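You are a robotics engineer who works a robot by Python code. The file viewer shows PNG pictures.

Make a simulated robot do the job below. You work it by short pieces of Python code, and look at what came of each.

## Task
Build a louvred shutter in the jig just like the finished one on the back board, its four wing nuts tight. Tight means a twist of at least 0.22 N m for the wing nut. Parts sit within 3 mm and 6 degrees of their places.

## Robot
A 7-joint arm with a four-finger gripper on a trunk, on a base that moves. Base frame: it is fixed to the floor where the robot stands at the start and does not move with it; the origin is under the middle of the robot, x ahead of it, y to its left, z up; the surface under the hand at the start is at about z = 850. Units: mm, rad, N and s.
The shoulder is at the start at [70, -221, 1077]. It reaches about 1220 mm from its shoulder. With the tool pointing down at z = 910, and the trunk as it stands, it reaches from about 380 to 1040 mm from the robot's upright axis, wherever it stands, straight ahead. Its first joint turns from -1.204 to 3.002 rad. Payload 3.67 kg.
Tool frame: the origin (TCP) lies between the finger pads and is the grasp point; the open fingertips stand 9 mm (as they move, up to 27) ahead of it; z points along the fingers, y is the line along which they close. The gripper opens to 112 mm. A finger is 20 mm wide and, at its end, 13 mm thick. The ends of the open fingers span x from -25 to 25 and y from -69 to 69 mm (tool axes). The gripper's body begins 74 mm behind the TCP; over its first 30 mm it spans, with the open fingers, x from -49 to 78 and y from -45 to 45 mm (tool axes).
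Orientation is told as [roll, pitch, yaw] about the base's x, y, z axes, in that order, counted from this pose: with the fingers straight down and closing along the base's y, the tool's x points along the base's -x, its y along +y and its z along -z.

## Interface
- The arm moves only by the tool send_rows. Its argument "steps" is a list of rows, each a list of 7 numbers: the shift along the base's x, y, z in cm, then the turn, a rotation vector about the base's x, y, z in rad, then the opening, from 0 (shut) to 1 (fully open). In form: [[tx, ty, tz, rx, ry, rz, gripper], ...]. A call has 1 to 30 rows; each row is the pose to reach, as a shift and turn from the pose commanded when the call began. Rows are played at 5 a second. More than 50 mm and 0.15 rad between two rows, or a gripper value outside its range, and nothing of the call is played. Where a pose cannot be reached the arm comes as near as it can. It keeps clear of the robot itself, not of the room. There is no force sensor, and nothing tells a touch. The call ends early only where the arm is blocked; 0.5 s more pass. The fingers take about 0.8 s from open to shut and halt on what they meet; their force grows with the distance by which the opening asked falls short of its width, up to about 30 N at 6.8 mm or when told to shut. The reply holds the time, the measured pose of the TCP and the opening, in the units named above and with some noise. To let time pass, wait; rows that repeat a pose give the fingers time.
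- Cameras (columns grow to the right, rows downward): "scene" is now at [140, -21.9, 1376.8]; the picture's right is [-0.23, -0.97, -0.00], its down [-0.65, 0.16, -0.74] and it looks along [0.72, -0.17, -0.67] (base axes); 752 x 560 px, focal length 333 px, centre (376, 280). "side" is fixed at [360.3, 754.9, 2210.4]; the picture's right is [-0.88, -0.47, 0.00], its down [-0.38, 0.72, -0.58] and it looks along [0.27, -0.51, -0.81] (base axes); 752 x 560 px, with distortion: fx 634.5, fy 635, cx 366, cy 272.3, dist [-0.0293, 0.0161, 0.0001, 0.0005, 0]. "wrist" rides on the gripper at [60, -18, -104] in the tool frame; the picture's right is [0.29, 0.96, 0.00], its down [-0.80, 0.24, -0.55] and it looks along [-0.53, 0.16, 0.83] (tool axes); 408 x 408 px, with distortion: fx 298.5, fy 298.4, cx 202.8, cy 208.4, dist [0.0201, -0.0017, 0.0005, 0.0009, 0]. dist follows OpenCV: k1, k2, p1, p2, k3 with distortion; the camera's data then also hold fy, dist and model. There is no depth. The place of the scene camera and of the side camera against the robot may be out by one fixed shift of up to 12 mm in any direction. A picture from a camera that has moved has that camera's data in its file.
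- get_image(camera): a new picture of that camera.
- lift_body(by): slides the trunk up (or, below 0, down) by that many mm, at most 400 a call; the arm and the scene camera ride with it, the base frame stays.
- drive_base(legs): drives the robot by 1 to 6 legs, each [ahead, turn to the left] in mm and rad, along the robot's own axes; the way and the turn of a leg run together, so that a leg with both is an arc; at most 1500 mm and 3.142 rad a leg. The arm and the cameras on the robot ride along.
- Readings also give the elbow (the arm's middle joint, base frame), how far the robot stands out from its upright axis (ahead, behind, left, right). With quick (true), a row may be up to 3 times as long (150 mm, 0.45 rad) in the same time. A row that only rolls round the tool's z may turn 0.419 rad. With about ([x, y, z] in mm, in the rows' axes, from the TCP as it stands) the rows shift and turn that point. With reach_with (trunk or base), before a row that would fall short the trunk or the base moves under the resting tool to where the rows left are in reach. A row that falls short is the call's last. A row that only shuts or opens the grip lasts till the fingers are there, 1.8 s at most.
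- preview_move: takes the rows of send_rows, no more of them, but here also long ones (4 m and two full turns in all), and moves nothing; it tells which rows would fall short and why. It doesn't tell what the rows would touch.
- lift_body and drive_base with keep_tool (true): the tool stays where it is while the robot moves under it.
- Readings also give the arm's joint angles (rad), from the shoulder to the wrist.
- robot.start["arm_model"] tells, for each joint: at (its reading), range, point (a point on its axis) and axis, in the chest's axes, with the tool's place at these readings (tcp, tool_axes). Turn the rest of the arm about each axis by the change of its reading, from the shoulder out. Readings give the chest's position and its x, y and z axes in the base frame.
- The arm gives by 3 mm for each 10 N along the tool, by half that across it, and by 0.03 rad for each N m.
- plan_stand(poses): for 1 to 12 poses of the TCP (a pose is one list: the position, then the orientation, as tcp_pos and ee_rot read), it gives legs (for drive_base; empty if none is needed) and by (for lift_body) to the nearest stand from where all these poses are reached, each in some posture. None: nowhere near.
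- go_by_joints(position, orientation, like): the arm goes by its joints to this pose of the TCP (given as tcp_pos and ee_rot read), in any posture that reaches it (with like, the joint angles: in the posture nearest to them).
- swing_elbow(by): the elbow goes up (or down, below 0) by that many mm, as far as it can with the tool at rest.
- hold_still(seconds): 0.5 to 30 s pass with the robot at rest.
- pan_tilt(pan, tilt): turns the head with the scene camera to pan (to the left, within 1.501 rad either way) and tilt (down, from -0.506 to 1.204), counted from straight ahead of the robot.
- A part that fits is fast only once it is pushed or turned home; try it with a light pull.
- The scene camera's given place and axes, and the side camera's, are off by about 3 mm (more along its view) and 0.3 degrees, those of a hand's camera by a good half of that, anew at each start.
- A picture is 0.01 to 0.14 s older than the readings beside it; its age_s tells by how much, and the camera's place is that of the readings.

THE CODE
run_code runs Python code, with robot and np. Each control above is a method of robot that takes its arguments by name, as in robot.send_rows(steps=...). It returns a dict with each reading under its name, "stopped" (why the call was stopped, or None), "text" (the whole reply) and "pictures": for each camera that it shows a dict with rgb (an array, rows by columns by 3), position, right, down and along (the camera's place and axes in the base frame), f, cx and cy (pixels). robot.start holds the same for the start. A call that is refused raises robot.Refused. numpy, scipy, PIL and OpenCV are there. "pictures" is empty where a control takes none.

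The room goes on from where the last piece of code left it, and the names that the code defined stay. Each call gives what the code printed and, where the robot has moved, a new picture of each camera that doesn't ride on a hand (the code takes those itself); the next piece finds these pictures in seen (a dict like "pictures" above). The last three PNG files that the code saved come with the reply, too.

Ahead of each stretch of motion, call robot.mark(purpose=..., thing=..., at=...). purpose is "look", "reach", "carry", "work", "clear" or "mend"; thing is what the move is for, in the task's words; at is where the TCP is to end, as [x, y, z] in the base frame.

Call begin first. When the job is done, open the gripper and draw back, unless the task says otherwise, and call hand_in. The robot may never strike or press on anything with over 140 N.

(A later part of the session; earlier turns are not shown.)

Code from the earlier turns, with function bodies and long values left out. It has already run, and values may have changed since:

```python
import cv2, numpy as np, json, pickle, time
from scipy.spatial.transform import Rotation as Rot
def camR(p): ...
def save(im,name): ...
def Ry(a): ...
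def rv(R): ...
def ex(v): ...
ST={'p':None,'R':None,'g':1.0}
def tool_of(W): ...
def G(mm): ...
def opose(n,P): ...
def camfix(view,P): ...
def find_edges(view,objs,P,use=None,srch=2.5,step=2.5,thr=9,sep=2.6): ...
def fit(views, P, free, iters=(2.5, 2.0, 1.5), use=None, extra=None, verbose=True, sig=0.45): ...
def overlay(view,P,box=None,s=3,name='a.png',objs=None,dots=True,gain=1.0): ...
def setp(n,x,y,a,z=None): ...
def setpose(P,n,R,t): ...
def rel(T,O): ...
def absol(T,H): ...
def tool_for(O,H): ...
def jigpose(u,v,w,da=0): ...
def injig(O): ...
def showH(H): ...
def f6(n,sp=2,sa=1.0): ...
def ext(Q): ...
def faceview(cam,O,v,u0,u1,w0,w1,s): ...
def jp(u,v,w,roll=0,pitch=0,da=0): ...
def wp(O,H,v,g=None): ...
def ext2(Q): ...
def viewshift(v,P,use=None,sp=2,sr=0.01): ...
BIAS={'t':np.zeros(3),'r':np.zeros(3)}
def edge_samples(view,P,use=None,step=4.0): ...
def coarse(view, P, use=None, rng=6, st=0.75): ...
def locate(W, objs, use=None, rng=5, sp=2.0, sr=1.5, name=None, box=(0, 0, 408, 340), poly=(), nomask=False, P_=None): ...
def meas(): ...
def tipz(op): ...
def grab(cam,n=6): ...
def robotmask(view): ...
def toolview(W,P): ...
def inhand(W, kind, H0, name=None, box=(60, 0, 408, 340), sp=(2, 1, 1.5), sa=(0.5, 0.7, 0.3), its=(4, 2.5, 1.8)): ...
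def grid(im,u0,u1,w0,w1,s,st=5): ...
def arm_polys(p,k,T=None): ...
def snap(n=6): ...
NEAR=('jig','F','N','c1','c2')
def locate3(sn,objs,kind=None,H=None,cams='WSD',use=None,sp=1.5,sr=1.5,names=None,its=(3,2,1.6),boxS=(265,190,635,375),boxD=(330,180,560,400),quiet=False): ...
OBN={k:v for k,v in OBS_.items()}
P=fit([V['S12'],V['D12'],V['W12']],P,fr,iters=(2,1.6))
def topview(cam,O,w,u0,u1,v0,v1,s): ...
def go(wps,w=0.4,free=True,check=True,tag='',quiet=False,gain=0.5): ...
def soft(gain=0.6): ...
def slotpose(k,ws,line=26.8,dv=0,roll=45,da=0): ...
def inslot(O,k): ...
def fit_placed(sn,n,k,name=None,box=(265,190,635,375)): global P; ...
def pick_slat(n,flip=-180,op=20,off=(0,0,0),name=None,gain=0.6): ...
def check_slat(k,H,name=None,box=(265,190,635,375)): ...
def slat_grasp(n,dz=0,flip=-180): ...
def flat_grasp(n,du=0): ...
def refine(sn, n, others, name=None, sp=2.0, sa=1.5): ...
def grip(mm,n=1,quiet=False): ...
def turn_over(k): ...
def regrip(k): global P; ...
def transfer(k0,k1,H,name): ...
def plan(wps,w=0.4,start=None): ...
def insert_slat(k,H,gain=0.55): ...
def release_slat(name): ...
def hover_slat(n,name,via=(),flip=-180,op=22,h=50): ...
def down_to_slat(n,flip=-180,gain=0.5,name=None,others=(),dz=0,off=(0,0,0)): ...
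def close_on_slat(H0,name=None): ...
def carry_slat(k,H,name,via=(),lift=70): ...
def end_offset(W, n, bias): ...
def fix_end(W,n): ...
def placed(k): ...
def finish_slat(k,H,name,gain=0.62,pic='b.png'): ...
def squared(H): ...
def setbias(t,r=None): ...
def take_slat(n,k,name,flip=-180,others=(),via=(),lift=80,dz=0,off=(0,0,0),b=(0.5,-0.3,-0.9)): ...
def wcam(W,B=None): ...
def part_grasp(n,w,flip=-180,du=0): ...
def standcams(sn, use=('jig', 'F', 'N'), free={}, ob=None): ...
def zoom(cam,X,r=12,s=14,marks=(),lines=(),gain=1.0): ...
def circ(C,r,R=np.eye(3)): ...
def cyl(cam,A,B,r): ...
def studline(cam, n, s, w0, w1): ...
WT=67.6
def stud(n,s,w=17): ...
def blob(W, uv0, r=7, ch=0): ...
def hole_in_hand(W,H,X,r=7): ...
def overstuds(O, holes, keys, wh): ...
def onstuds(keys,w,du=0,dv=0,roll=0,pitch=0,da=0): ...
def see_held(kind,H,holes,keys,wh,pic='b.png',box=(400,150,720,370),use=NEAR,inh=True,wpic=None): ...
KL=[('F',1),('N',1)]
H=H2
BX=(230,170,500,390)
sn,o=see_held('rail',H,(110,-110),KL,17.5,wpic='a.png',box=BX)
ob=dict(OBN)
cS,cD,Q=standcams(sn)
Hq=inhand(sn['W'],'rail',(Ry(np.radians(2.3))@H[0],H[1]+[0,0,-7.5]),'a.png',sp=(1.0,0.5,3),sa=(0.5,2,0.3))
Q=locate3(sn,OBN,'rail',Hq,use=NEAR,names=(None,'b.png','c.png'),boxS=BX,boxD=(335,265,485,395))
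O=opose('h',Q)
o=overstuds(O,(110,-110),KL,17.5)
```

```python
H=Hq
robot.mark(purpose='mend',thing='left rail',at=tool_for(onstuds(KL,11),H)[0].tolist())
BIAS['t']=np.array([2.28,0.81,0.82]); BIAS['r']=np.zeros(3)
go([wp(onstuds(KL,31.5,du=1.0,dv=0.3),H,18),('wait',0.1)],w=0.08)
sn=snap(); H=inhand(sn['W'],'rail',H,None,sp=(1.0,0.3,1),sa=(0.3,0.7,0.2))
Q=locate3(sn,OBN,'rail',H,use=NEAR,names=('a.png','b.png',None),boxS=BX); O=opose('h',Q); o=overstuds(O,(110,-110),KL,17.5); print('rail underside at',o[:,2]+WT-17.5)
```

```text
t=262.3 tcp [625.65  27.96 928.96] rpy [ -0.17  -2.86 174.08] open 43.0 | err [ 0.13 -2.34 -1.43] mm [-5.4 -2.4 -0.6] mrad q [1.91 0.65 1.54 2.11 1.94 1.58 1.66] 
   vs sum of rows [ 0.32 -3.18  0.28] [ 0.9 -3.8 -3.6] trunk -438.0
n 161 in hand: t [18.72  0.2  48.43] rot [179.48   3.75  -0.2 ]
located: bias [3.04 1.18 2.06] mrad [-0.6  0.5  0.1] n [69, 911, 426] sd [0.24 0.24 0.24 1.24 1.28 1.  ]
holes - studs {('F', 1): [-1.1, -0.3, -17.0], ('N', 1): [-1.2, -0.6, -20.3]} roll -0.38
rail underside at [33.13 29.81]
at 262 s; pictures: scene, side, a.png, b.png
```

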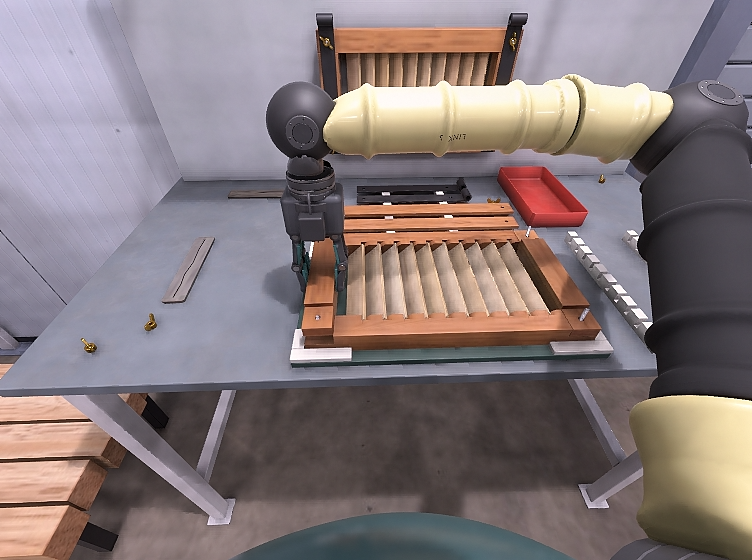

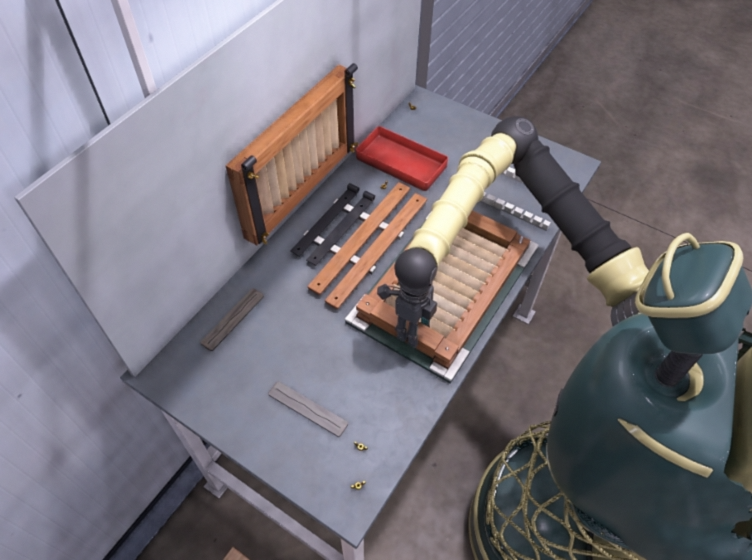

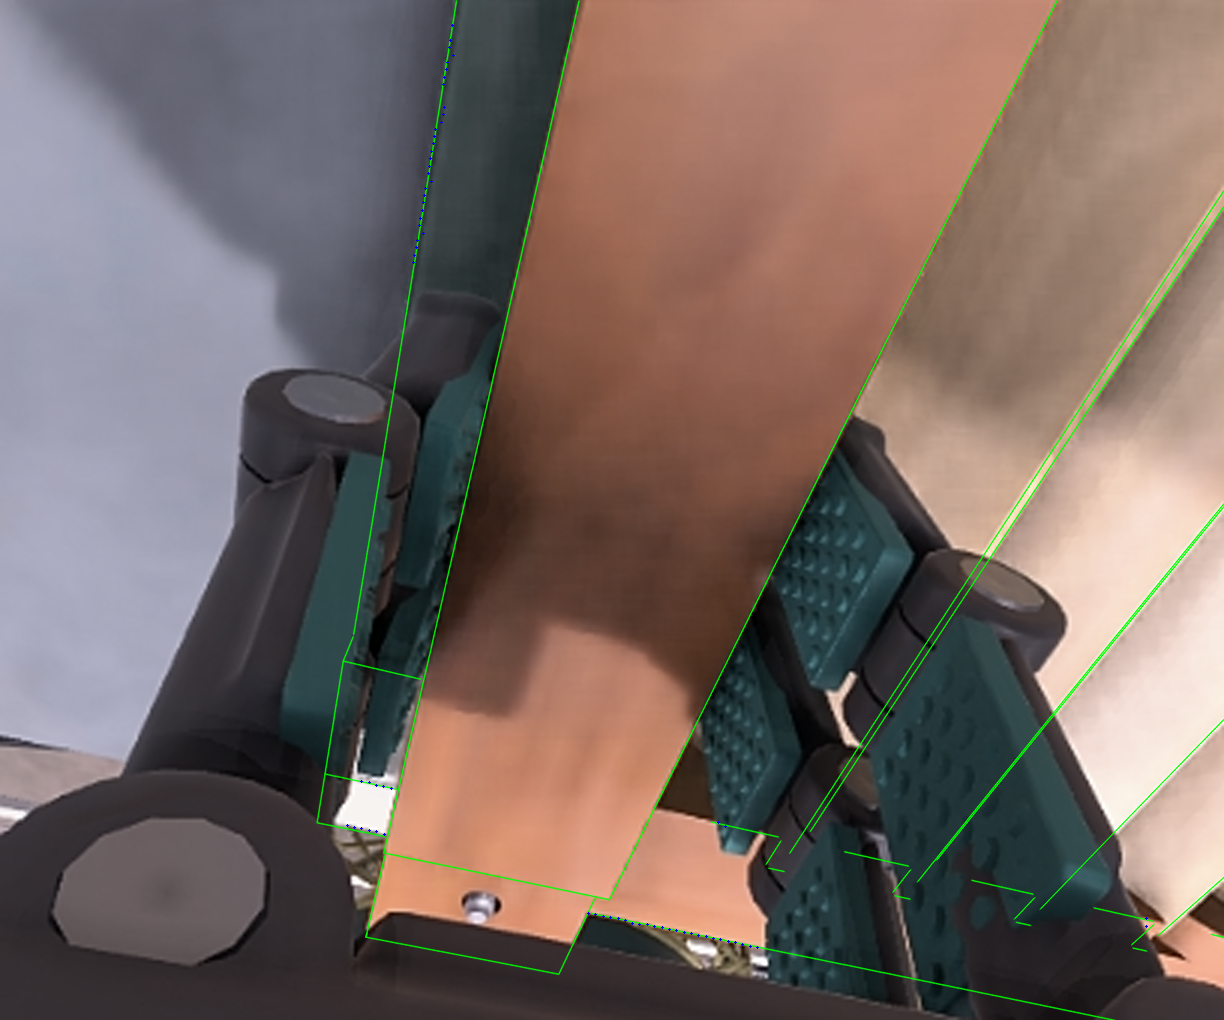

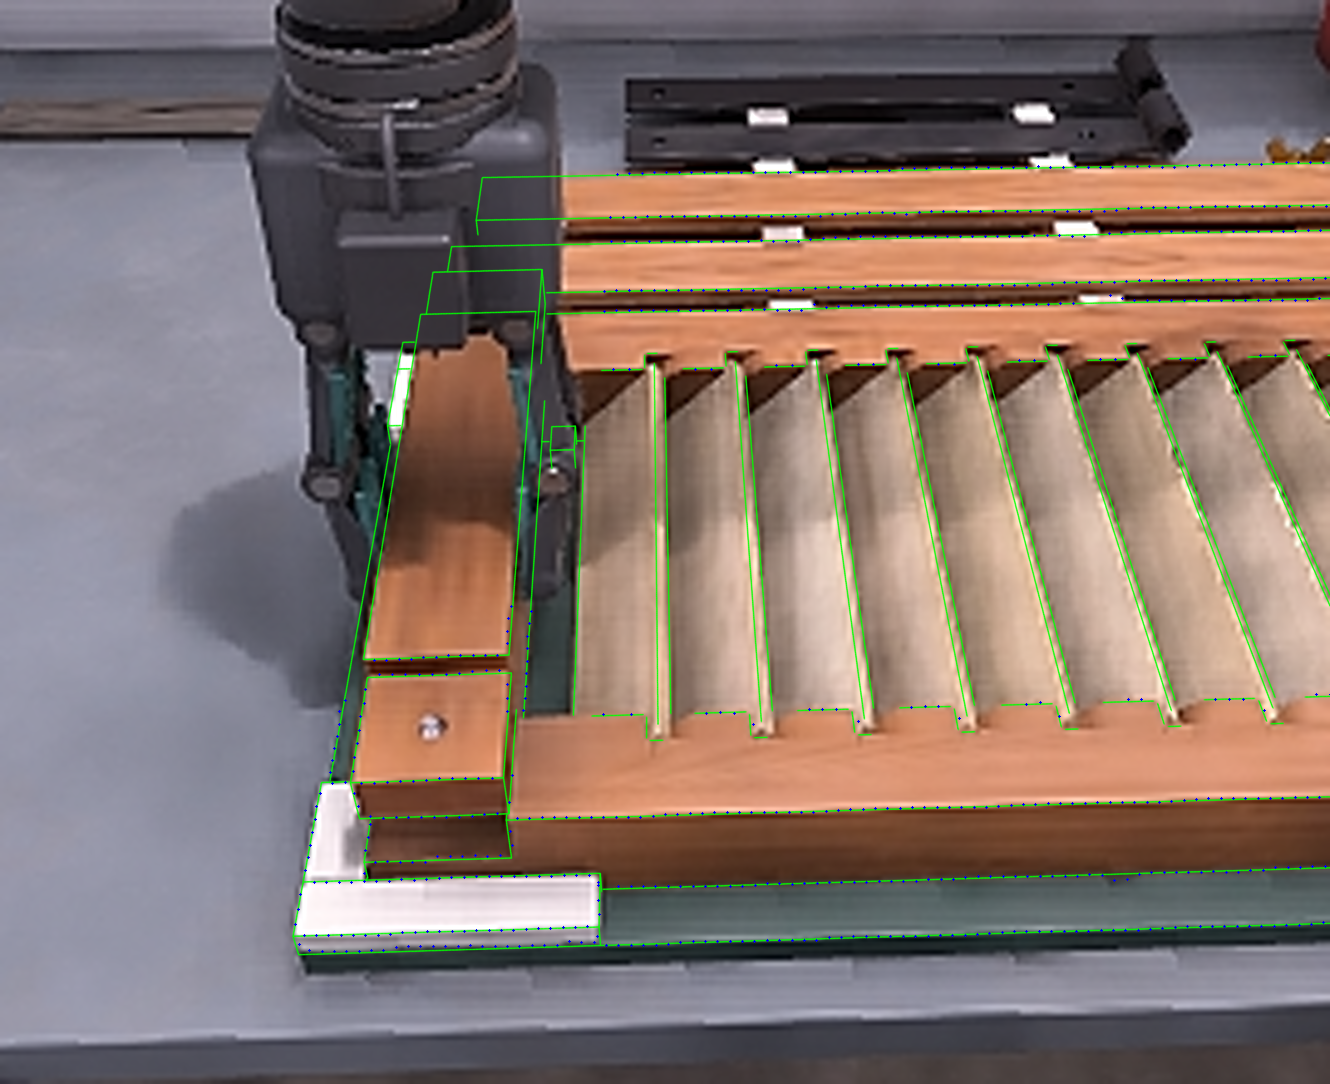

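```python
soft(1.0)
go([wp(onstuds(KL,31.5,du=1.5,dv=0.2),H,8),wp(onstuds(KL,24,du=1.5,dv=0.2),H,15),('wait',0.1)],w=0.08)
sn=snap(); H=inhand(sn['W'],'rail',H,None,sp=(1.0,0.3,1),sa=(0.3,0.7,0.2))
Q=locate3(sn,OBN,'rail',H,use=NEAR,names=('a.png','b.png',None),boxS=BX); O=opose('h',Q); o=overstuds(O,(110,-110),KL,17.5); print('rail underside at',o[:,2]+WT-17.5)
```

```text
t=263.6 tcp [626.33  30.34 923.67] rpy [ -0.71  -3.81 174.15] open 43.0 | err [-0.13 -0.43  0.71] mm [3.5 0.6 1.2] mrad q [1.88 0.65 1.55 2.11 1.93 1.57 1.66] 
   vs sum of rows [ 0.2  -3.61  0.99] [ 4.4 -3.1 -2.4] trunk -438.0
n 164 in hand: t [18.18  0.23 48.48] rot [179.41   4.23  -0.22]
located: bias [3.56 1.32 1.93] mrad [-0.3  0.1  1.3] n [50, 903, 414] sd [0.24 0.24 0.25 1.32 1.3  1.06]
holes - studs {('F', 1): [1.7, 0.6, -24.7], ('N', 1): [1.1, 0.3, -26.4]} roll 0.15
rail underside at [25.42 23.71]
at 264 s; pictures: scene, side, a.png, b.png
```

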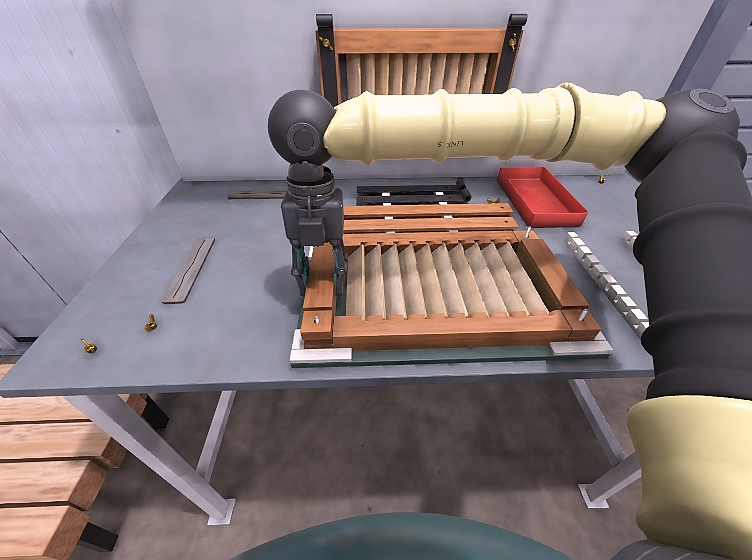

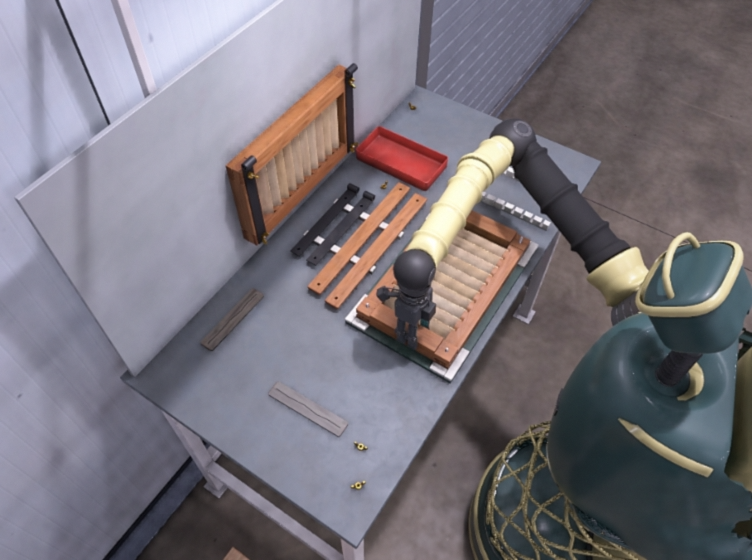

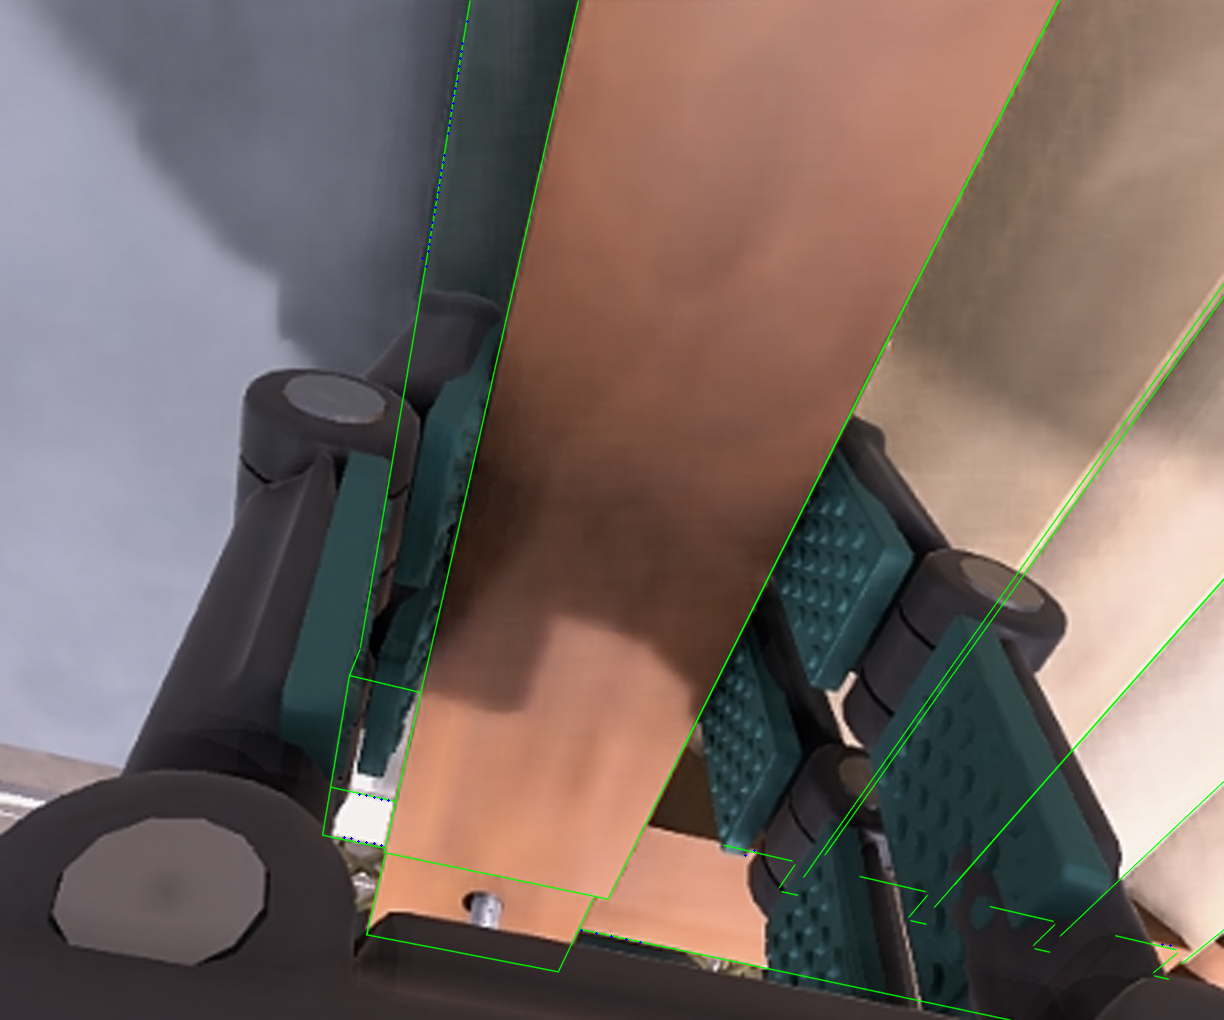

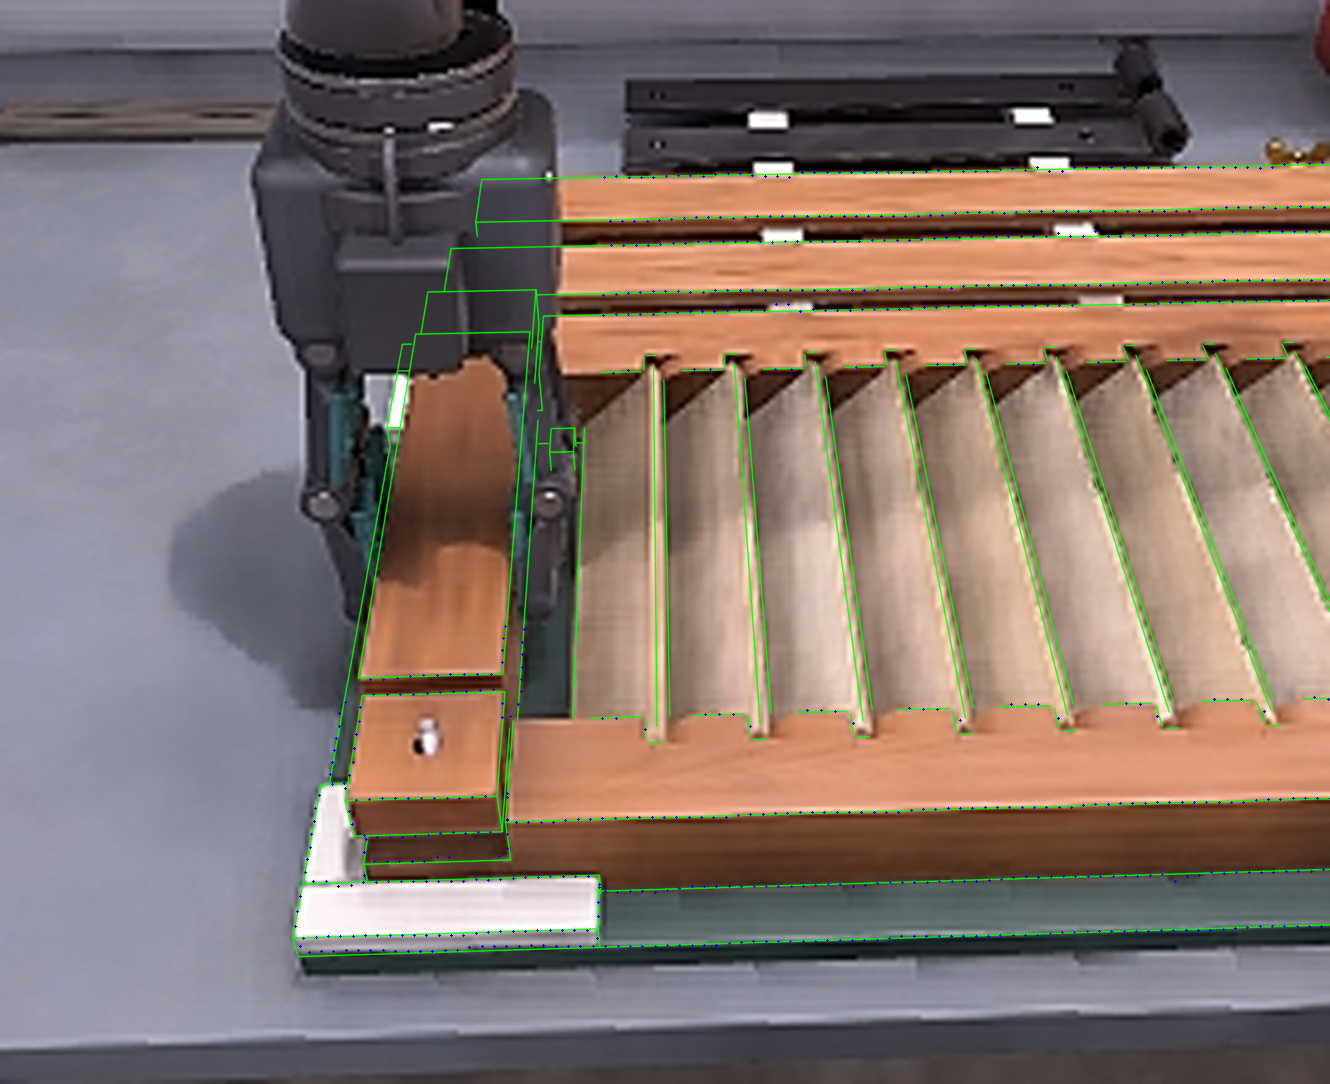

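```python
robot.mark(purpose='carry',thing='left rail',at=tool_for(onstuds(KL,11),H)[0].tolist())
soft(0.7)
go([wp(onstuds(KL,11.0,du=0.6,dv=0.0),H,22),('wait',0.1)],w=0.08)
sn=snap(); H=inhand(sn['W'],'rail',H,None,sp=(1.0,0.3,1),sa=(0.3,0.7,0.2))
Q=locate3(sn,OBN,'rail',H,use=NEAR,names=(None,'b.png',None),boxS=BX); O=opose('h',Q); o=overstuds(O,(110,-110),KL,17.5); print('rail underside at',o[:,2]+WT-17.5)
for n in('c1','c2'): print(n,[round(P[n+a],2) for a in('.x','.y','.z','.a')],injig(opose(n,P)))
```

```text
t=264.6 tcp [626.65  30.49 911.14] rpy [ -0.77  -3.96 174.22] open 43.0 | err [-0.86  0.76  1.04] mm [ 2.9 -5.   2.7] mrad q [1.87 0.65 1.54 2.11 1.92 1.56 1.66] 
   vs sum of rows [-0.78 -2.76  1.85] [ 6.2 -8.2 -0.5] trunk -438.0
n 170 in hand: t [19.07  0.31 47.85] rot [179.34   4.25  -0.21]
located: bias [3.14 1.51 1.81] mrad [-0.4 -0.1  0.9] n [43, 880, 417] sd [0.25 0.23 0.25 1.39 1.31 1.08]
holes - studs {('F', 1): [1.7, 0.4, -37.0], ('N', 1): [1.3, 0.1, -38.1]} roll 0.13
rail underside at [13.13 11.98]
c1 [np.float64(823.39), np.float64(-184.23), np.float64(14.39), np.float64(84.2)] (array([   5.12, -201.87,   14.39]), array([ 0.  ,  0.  , -0.01]))
c2 [np.float64(883.56), np.float64(-200.12), np.float64(14.8), np.float64(84.17)] (array([  -4.62, -263.33,   14.8 ]), array([ 0.  ,  0.  , -0.04]))
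at 265 s; pictures: scene, side, b.png
```

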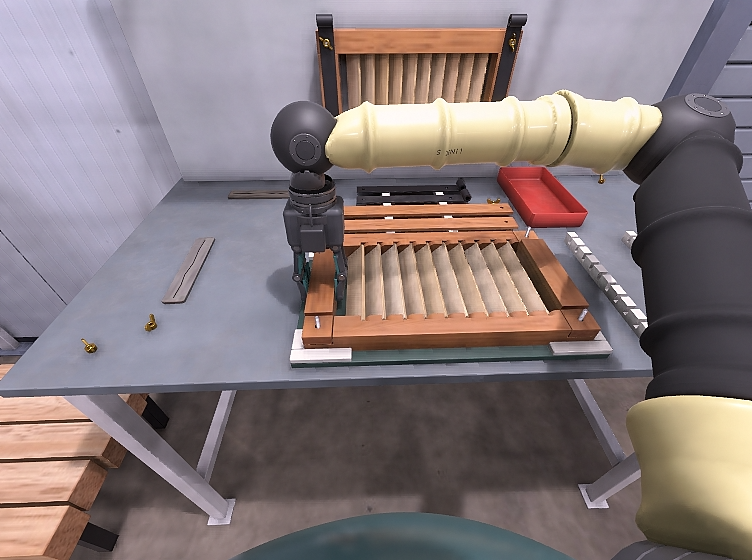

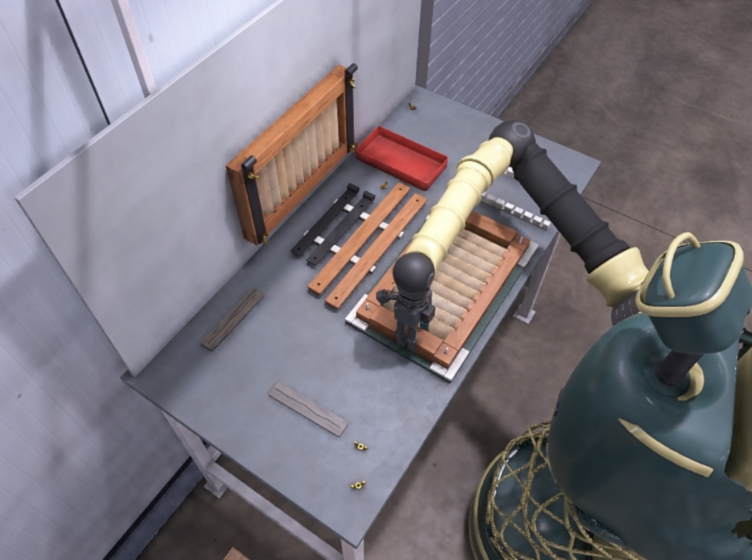

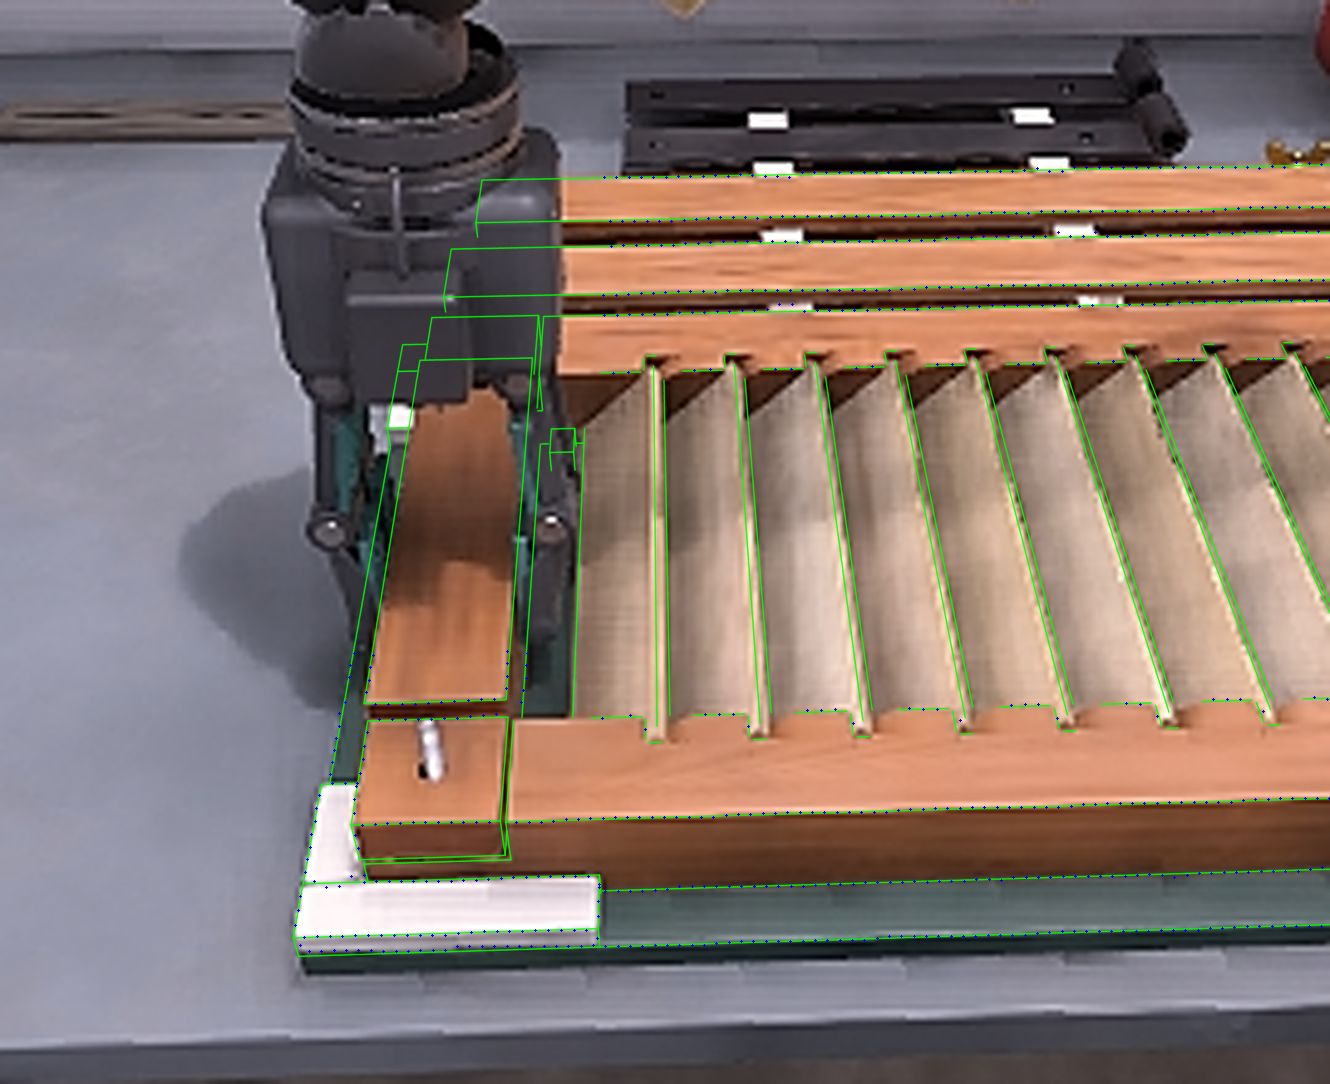

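```python
up=ST['p']+[0,0,50]
robot.mark(purpose='clear',thing='left rail',at=up.tolist())
grip(49,quiet=True); go([(up,None,None,110)],w=0.3,quiet=True)
setpose(P,'RL',*onstuds(KL,11.5,du=1.1,dv=0.2)); OBN['RL']='rail'
setbias((1.0,0.5,0.5))
pg,Rg=part_grasp('c1',26.3)
robot.mark(purpose='reach',thing='near cover strip',at=pg.tolist())
go([(pg+[-25,25,80],Rg,G(48),190),(pg+[0,0,35],Rg,None,90),('wait',0.1)],w=0.55)
sn=snap(); Q=locate3(sn,OBN,use=NEAR,names=('a.png','b.png',None),boxS=(270,170,640,390))
cS,cD,Q=standcams(sn,use=('jig','F','N','RR','RL'),free={**f6('RR',1,0.3),**f6('RL',1,0.3)}); print(injig(opose('RR',Q)),injig(opose('RL',Q)))
```

```text
t=270.3 tcp [ 822.89 -183.3   925.98] rpy [  0.05   0.03 -96.  ] open 47.8 | err [-0.5   0.93  0.89] mm [ 0.5 -1.  -3.5] mrad q [ 1.78  0.9   1.6   1.78  1.74  1.73 -0.48] 
   vs sum of rows [-0.01 -2.79  1.82] [ 3.6  2.1 -5. ] trunk -438.0
located: bias [-0.38  0.68 -1.06] mrad [0.2 1.2 0.8] n [511, 877, 329] sd [1.5  0.23 0.13 1.32 1.33 0.87]
(array([-197.78,   -0.59,   10.75]), array([  0.14,  -0.12, -89.82])) (array([199.2 ,  -0.27,  11.13]), array([  0.14,  -0.18, -89.85]))
at 270 s; pictures: scene, side, a.png, b.png
```

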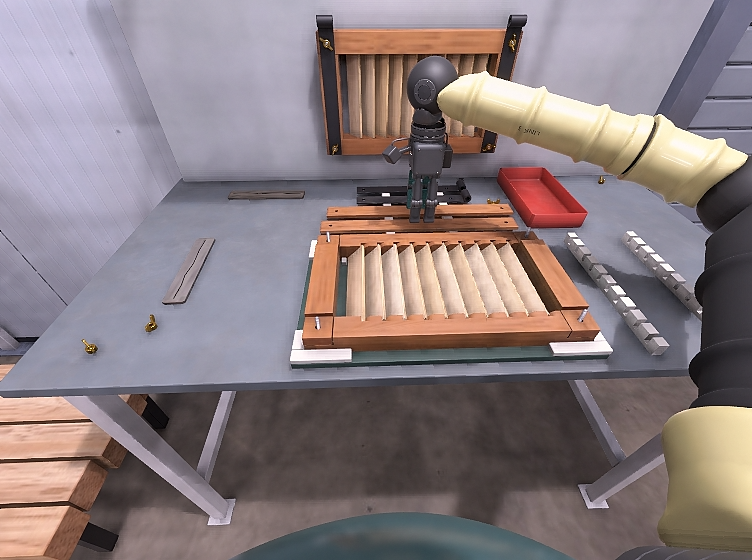

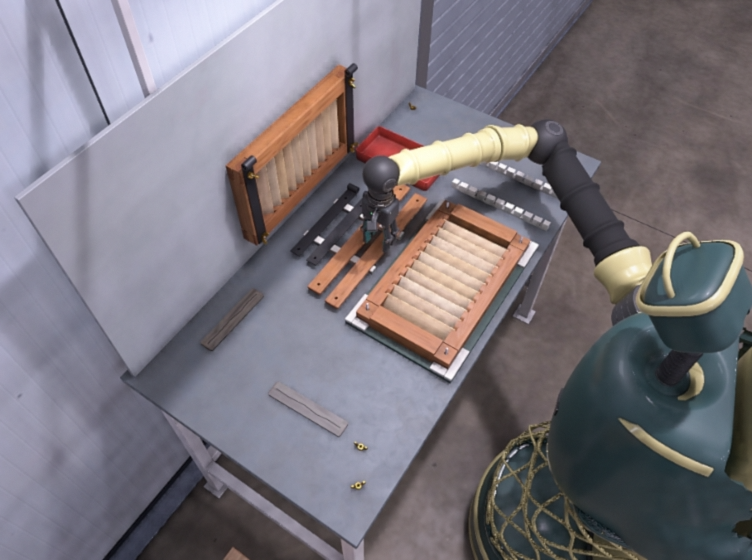

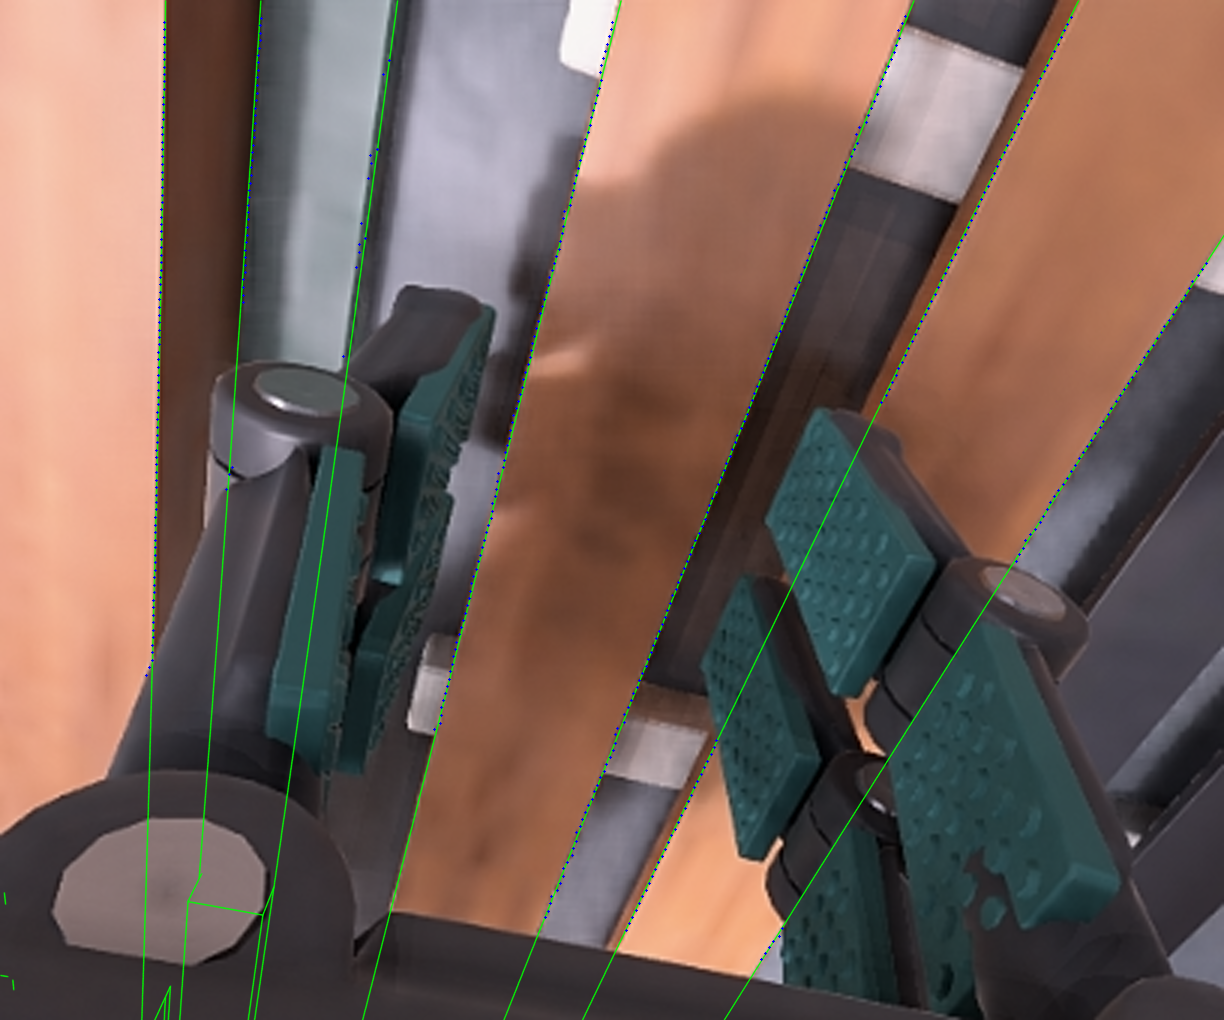

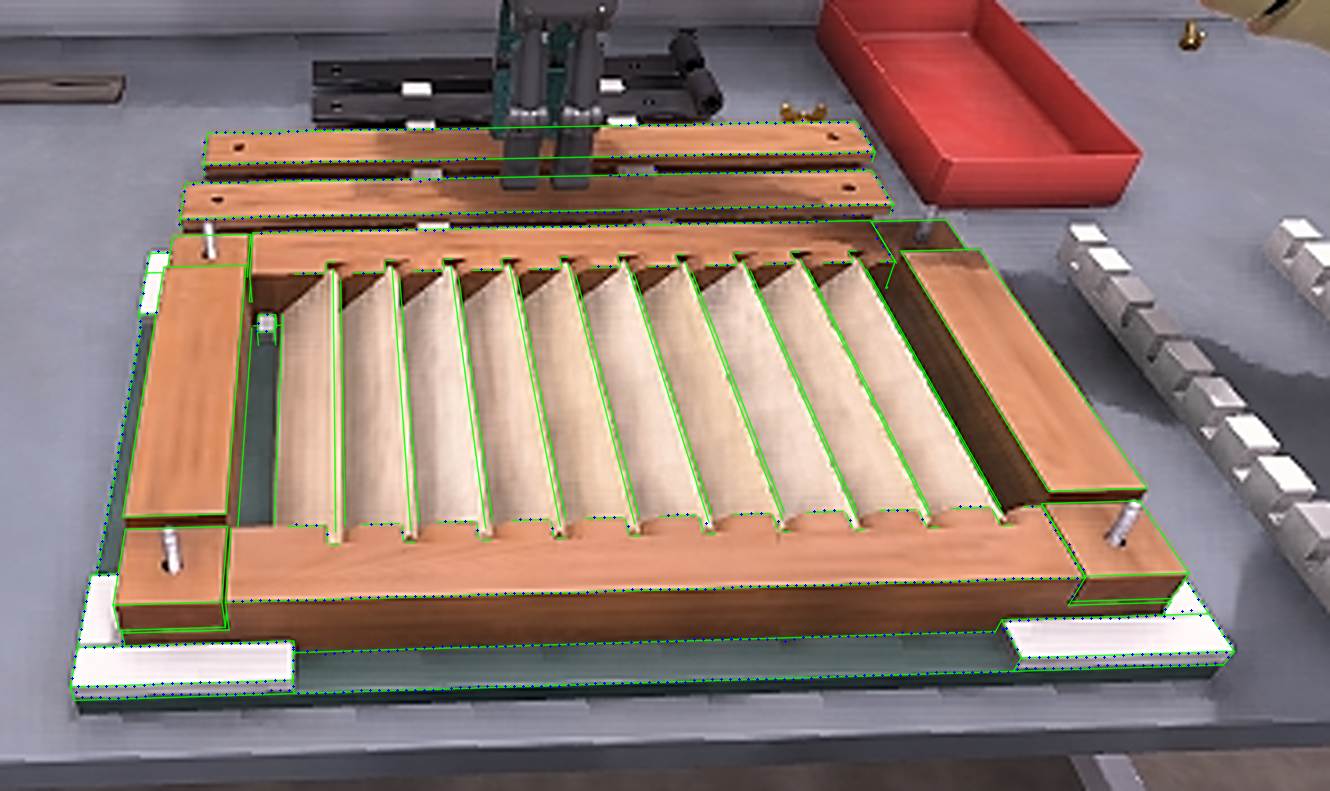

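```python
for n in('RR','RL'):
    t,e=injig(opose(n,Q)); setpose(P,n,*jp(t[0],t[1],11.1,da=e[2]))
soft(0.75)
go([(pg+[0,0,15],Rg,None,55),(pg,Rg,None,35),('wait',0.1)],w=0.3)
W=grab('wrist',6); locate(W,OBN,use=['c1','c2','F'],rng=0,sp=1.0,name='a.png'); H0=rel(meas()[:2],opose('c1',P)); showH(H0)
assert abs(H0[1][1])<2.5 and 24<H0[1][2]<28
r=grip(0); W=grab('wrist',8)
H=inhand(W,'cover',(np.diag([1.,-1,-1]),np.array([H0[1][0],0,H0[1][2]])),'b.png',sp=(0.05,0.4,1.0),sa=(0.4,0.4,0.3))
```

```text
t=271.7 tcp [ 822.81 -181.87  888.78] rpy [ -0.09  -0.04 -96.02] open 47.8 | err [-0.59  2.36 -1.31] mm [-0.6  1.6 -3.7] mrad q [ 1.75  0.91  1.57  1.8   1.71  1.68 -0.48] 
   vs sum of rows [-0.13 -0.7   0.68] [ 2.8  3.6 -8.1] trunk -438.0
located: bias [-0.34  0.73 -0.17] mrad [0.2 0.4 2. ] n 414 med 0.29
in hand: t [-2.33  0.81 25.88] rot [179.96   0.04  -0.14]
t=272.7 tcp [ 822.73 -182.74  889.54] rpy [ -0.05  -0.1  -95.48] open 39.9 q [ 1.75  0.91  1.57  1.8   1.71  1.68 -0.48] 
n 142 in hand: t [-2.33  0.12 25.75] rot [-179.99   -0.01    0.18]
at 273 s; pictures: scene, side, a.png, b.png
```

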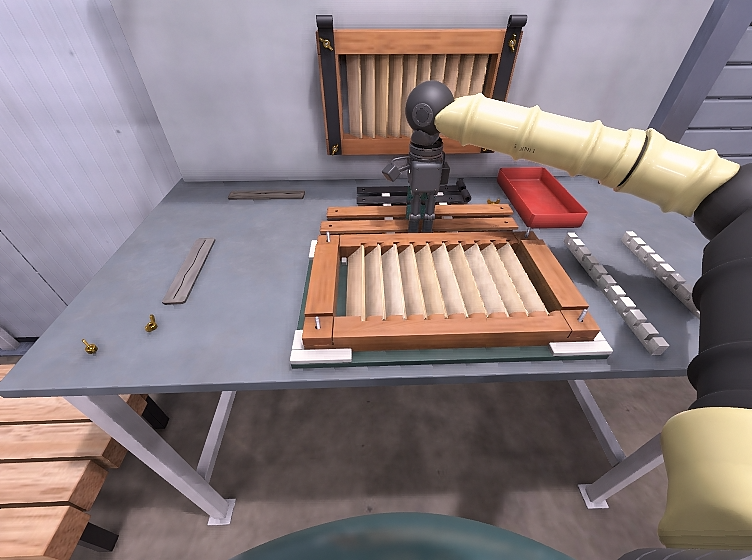

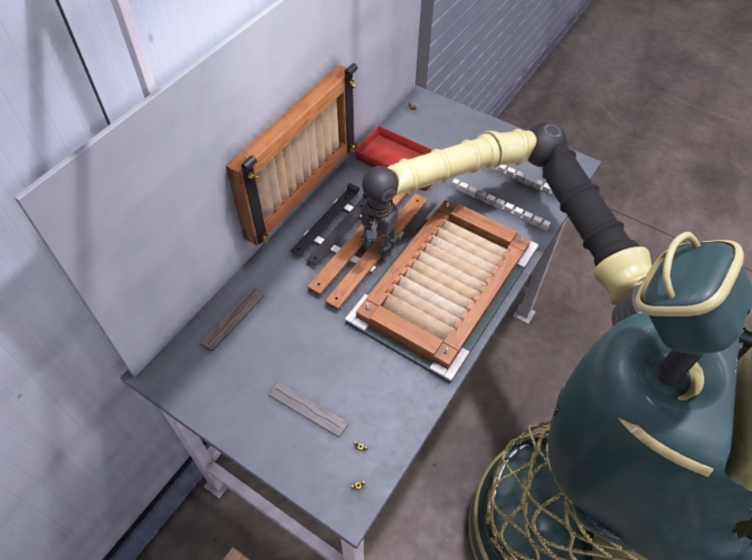

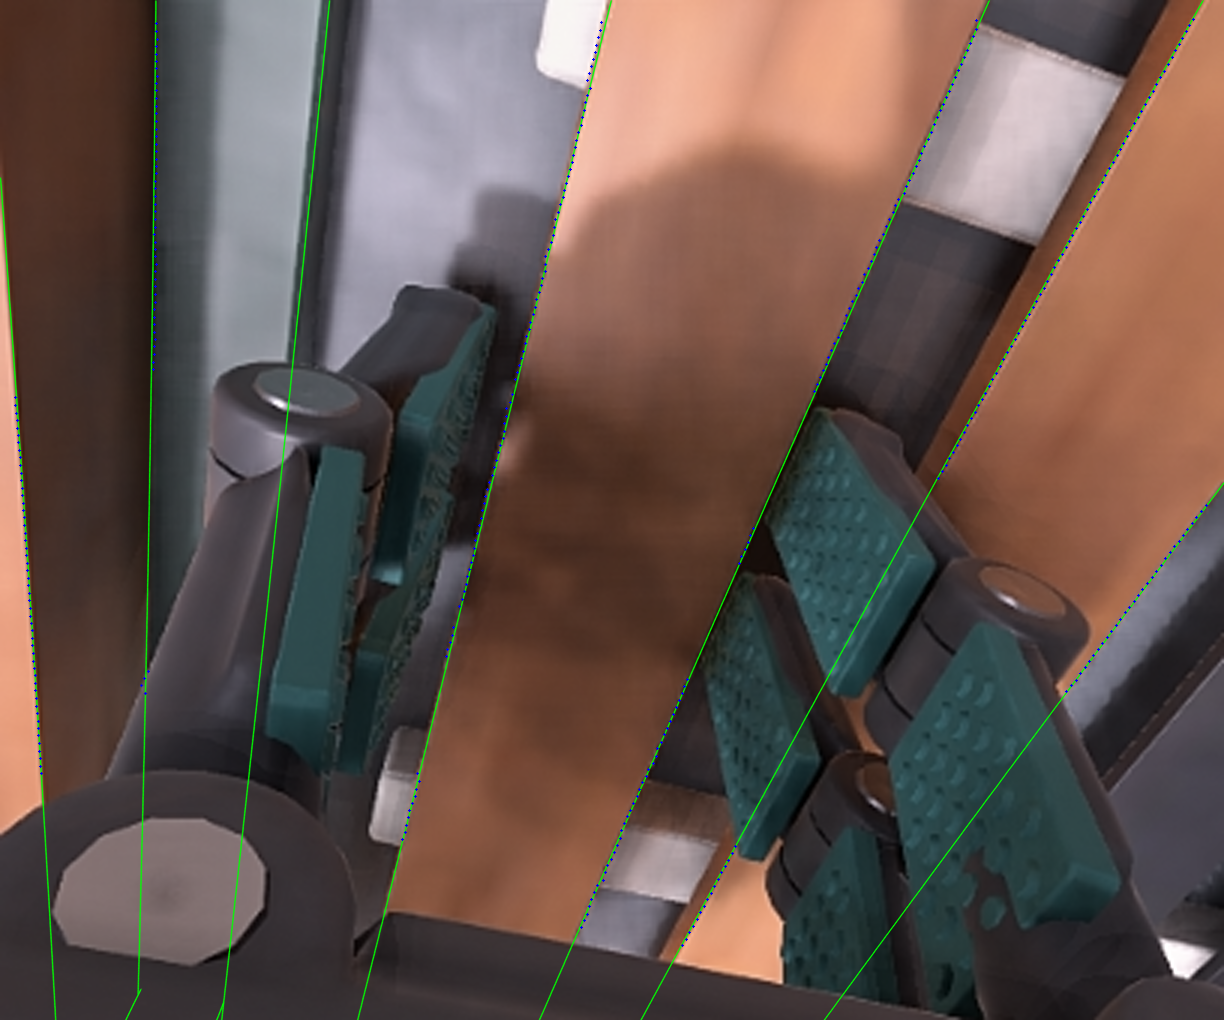

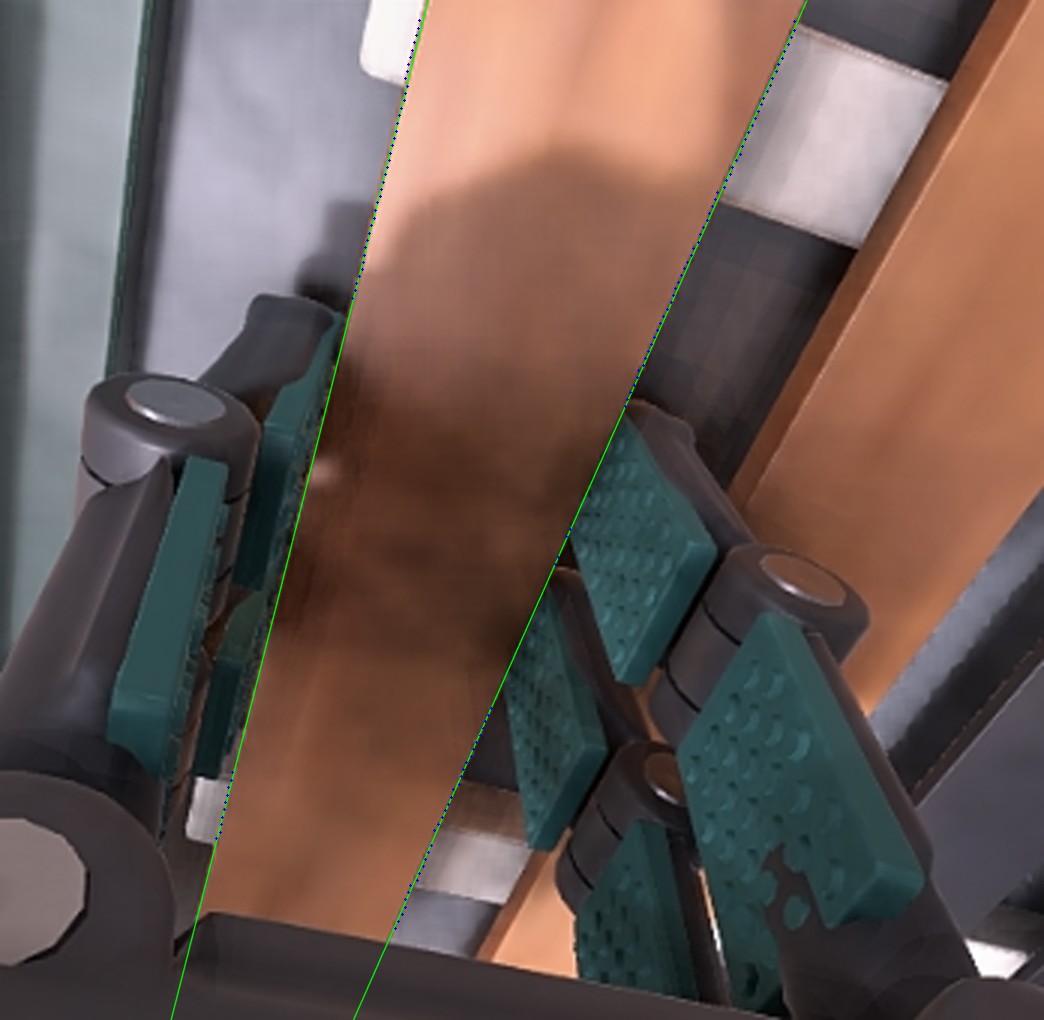

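```python
src='''
def locate4(sn,kind,H,use,sh=(1.0,0.3,0.7,0.3,0.4,0.2),names=None,boxS=(270,170,640,390),boxD=(330,180,560,400),sp=1.5,sr=2.0,its=(3,2,1.6),cams='WSD',quiet=False):
    # the hand's true pose and the part's seat in the hand, from all cameras together
    Q=dict(P); W=sn['W']; p,R=tool_of(W); ob=dict(OBN); ob['h']=kind; us=[n for n in ob if n in use or n=='h']
    vw=dict(p=W,k='W',objs=ob,id='tmp',use=us); vs=dict(p=sn['S'],k='T',objs=ob,id='ts',poly=sn['pS'],use=us); vd=dict(p=sn['D'],k='D',objs=ob,id='td',poly=sn['pD'],use=us)
    c0=camfix(dict(p=W,k='W'),Q); fr={}
    for i in range(6):
        Q['tmp_%d'%i]=(R.T@BIAS['t'])[i] if i<3 else 0; fr['tmp_%d'%i]=(None,sp) if i<3 else (0,sr)
        Q['hh%d'%i]=0; fr['hh%d'%i]=(0,sh[i])
        for c,k in (('S','ts'),('D','td')):
            Q[k+'_%d'%i]=0
            if c in cams: fr[k+'_%d'%i]=(0,0.35 if i<3 else 0.45)
    def pose(Q):
        c1=camfix(vw,Q); dR=camR(c1).T@camR(c0); return c1['position']+dR@(p-c0['position']),dR@R,dR
    def held(Q): return ex(np.radians([Q['hh3'],Q['hh4'],Q['hh5']]))@H[0],H[1]+[Q['hh0'],Q['hh1'],Q['hh2']]
    def link(Q): setpose(Q,'h',*absol(pose(Q)[:2],held(Q)))
    views=[v for c,v in (('W',vw),('S',vs),('D',vd)) if c in cams]
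    Q=fit(views,Q,fr,iters=its,verbose=False,link=link)
    p2,R2,dR=pose(Q); BIAS['t']=p2-p; BIAS['r']=rv(dR); Hn=held(Q)
    if not quiet: print('located: bias',np.round(BIAS['t'],2),np.round(BIAS['r']*1000,1),'n',[len(v['obs']) for v in views],end=' '); showH(Hn)
    if names:
        for nm,v,b,s in zip(names,(vw,vs,vd),((0,0,408,340),boxS,boxD),(3,1330/(boxS[2]-boxS[0]),1100/(boxD[2]-boxD[0]))):
            if nm: overlay(v,Q,b,s,nm)
    return opose('h',Q),Hn,camfix(vs,Q),camfix(vd,Q),camfix(vw,Q)
def holezoom(O,holes,keys,wtop,cams,name='c.png',r=22):
    save(np.vstack([np.hstack([zoom(c_,O[1]+O[0]@[x,0,0],r=r,s=int(260/r),lines=[circ(O[1]+O[0]@[x,0,wtop],4.05)]+cyl(c_,stud(*k,35),stud(*k,56.3),3)) for x,k in zip(holes,keys)]) for c_ in cams]),name)
'''
open('lib27.py','w').write(src); exec(src)
H=(Rot.from_euler('xyz',[180,0,0.05],degrees=True).as_matrix(),np.array([-2.3,0.15,26.1]))
OBN.pop('c1'); KN=[('N',1),('N',-1)]; HC=(197.5,-197.5); USE=('jig','F','N','RR','RL','c2')
ST['p']=ST['p']+0.5*(meas()[0]-ST['p']); setbias((0.5,0.7,-0.3))
robot.mark(purpose='carry',thing='near cover strip',at=tool_for(onstuds(KN,46.3),H)[0].tolist())
go([(ST['p']+[0,0,22],None,None,55),(ST['p']+[-5,0,72],None,None,120),wp(onstuds(KN,92,dv=-10),H,170),wp(onstuds(KN,82),H,60),wp(onstuds(KN,73),H,35),('wait',0.2)])
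sn=snap(); O,H,cS,cD,cW=locate4(sn,'cover',H,USE,names=('a.png','b.png',None)); overstuds(O,HC,KN,0); holezoom(O,HC,KN,8,(cS,cD))
```

```text
t=276.8 tcp [ 511.53 -152.26  948.07] rpy [ -0.07   0.01 -95.66] open 39.9 | err [-1.12  3.13 -0.44] mm [0.3 1.1 0.6] mrad q [1.92 1.09 1.69 2.46 2.01 1.7  0.04] 
   vs sum of rows [-1.03  0.75  0.38] [ 3.9  4.3 -3. ] trunk -438.0
located: bias [ 0.94  0.73 -0.12] [ 0.4 -0.2 -0.1] n [200, 867, 432] in hand: t [-2.12  0.1  26.15] rot [179.99  -0.06   0.04]
holes - studs {('N', 1): [3.1, 1.2, 5.0], ('N', -1): [3.4, 0.9, 5.2]} roll 0.05
at 277 s; pictures: scene, side, a.png, b.png, c.png
```

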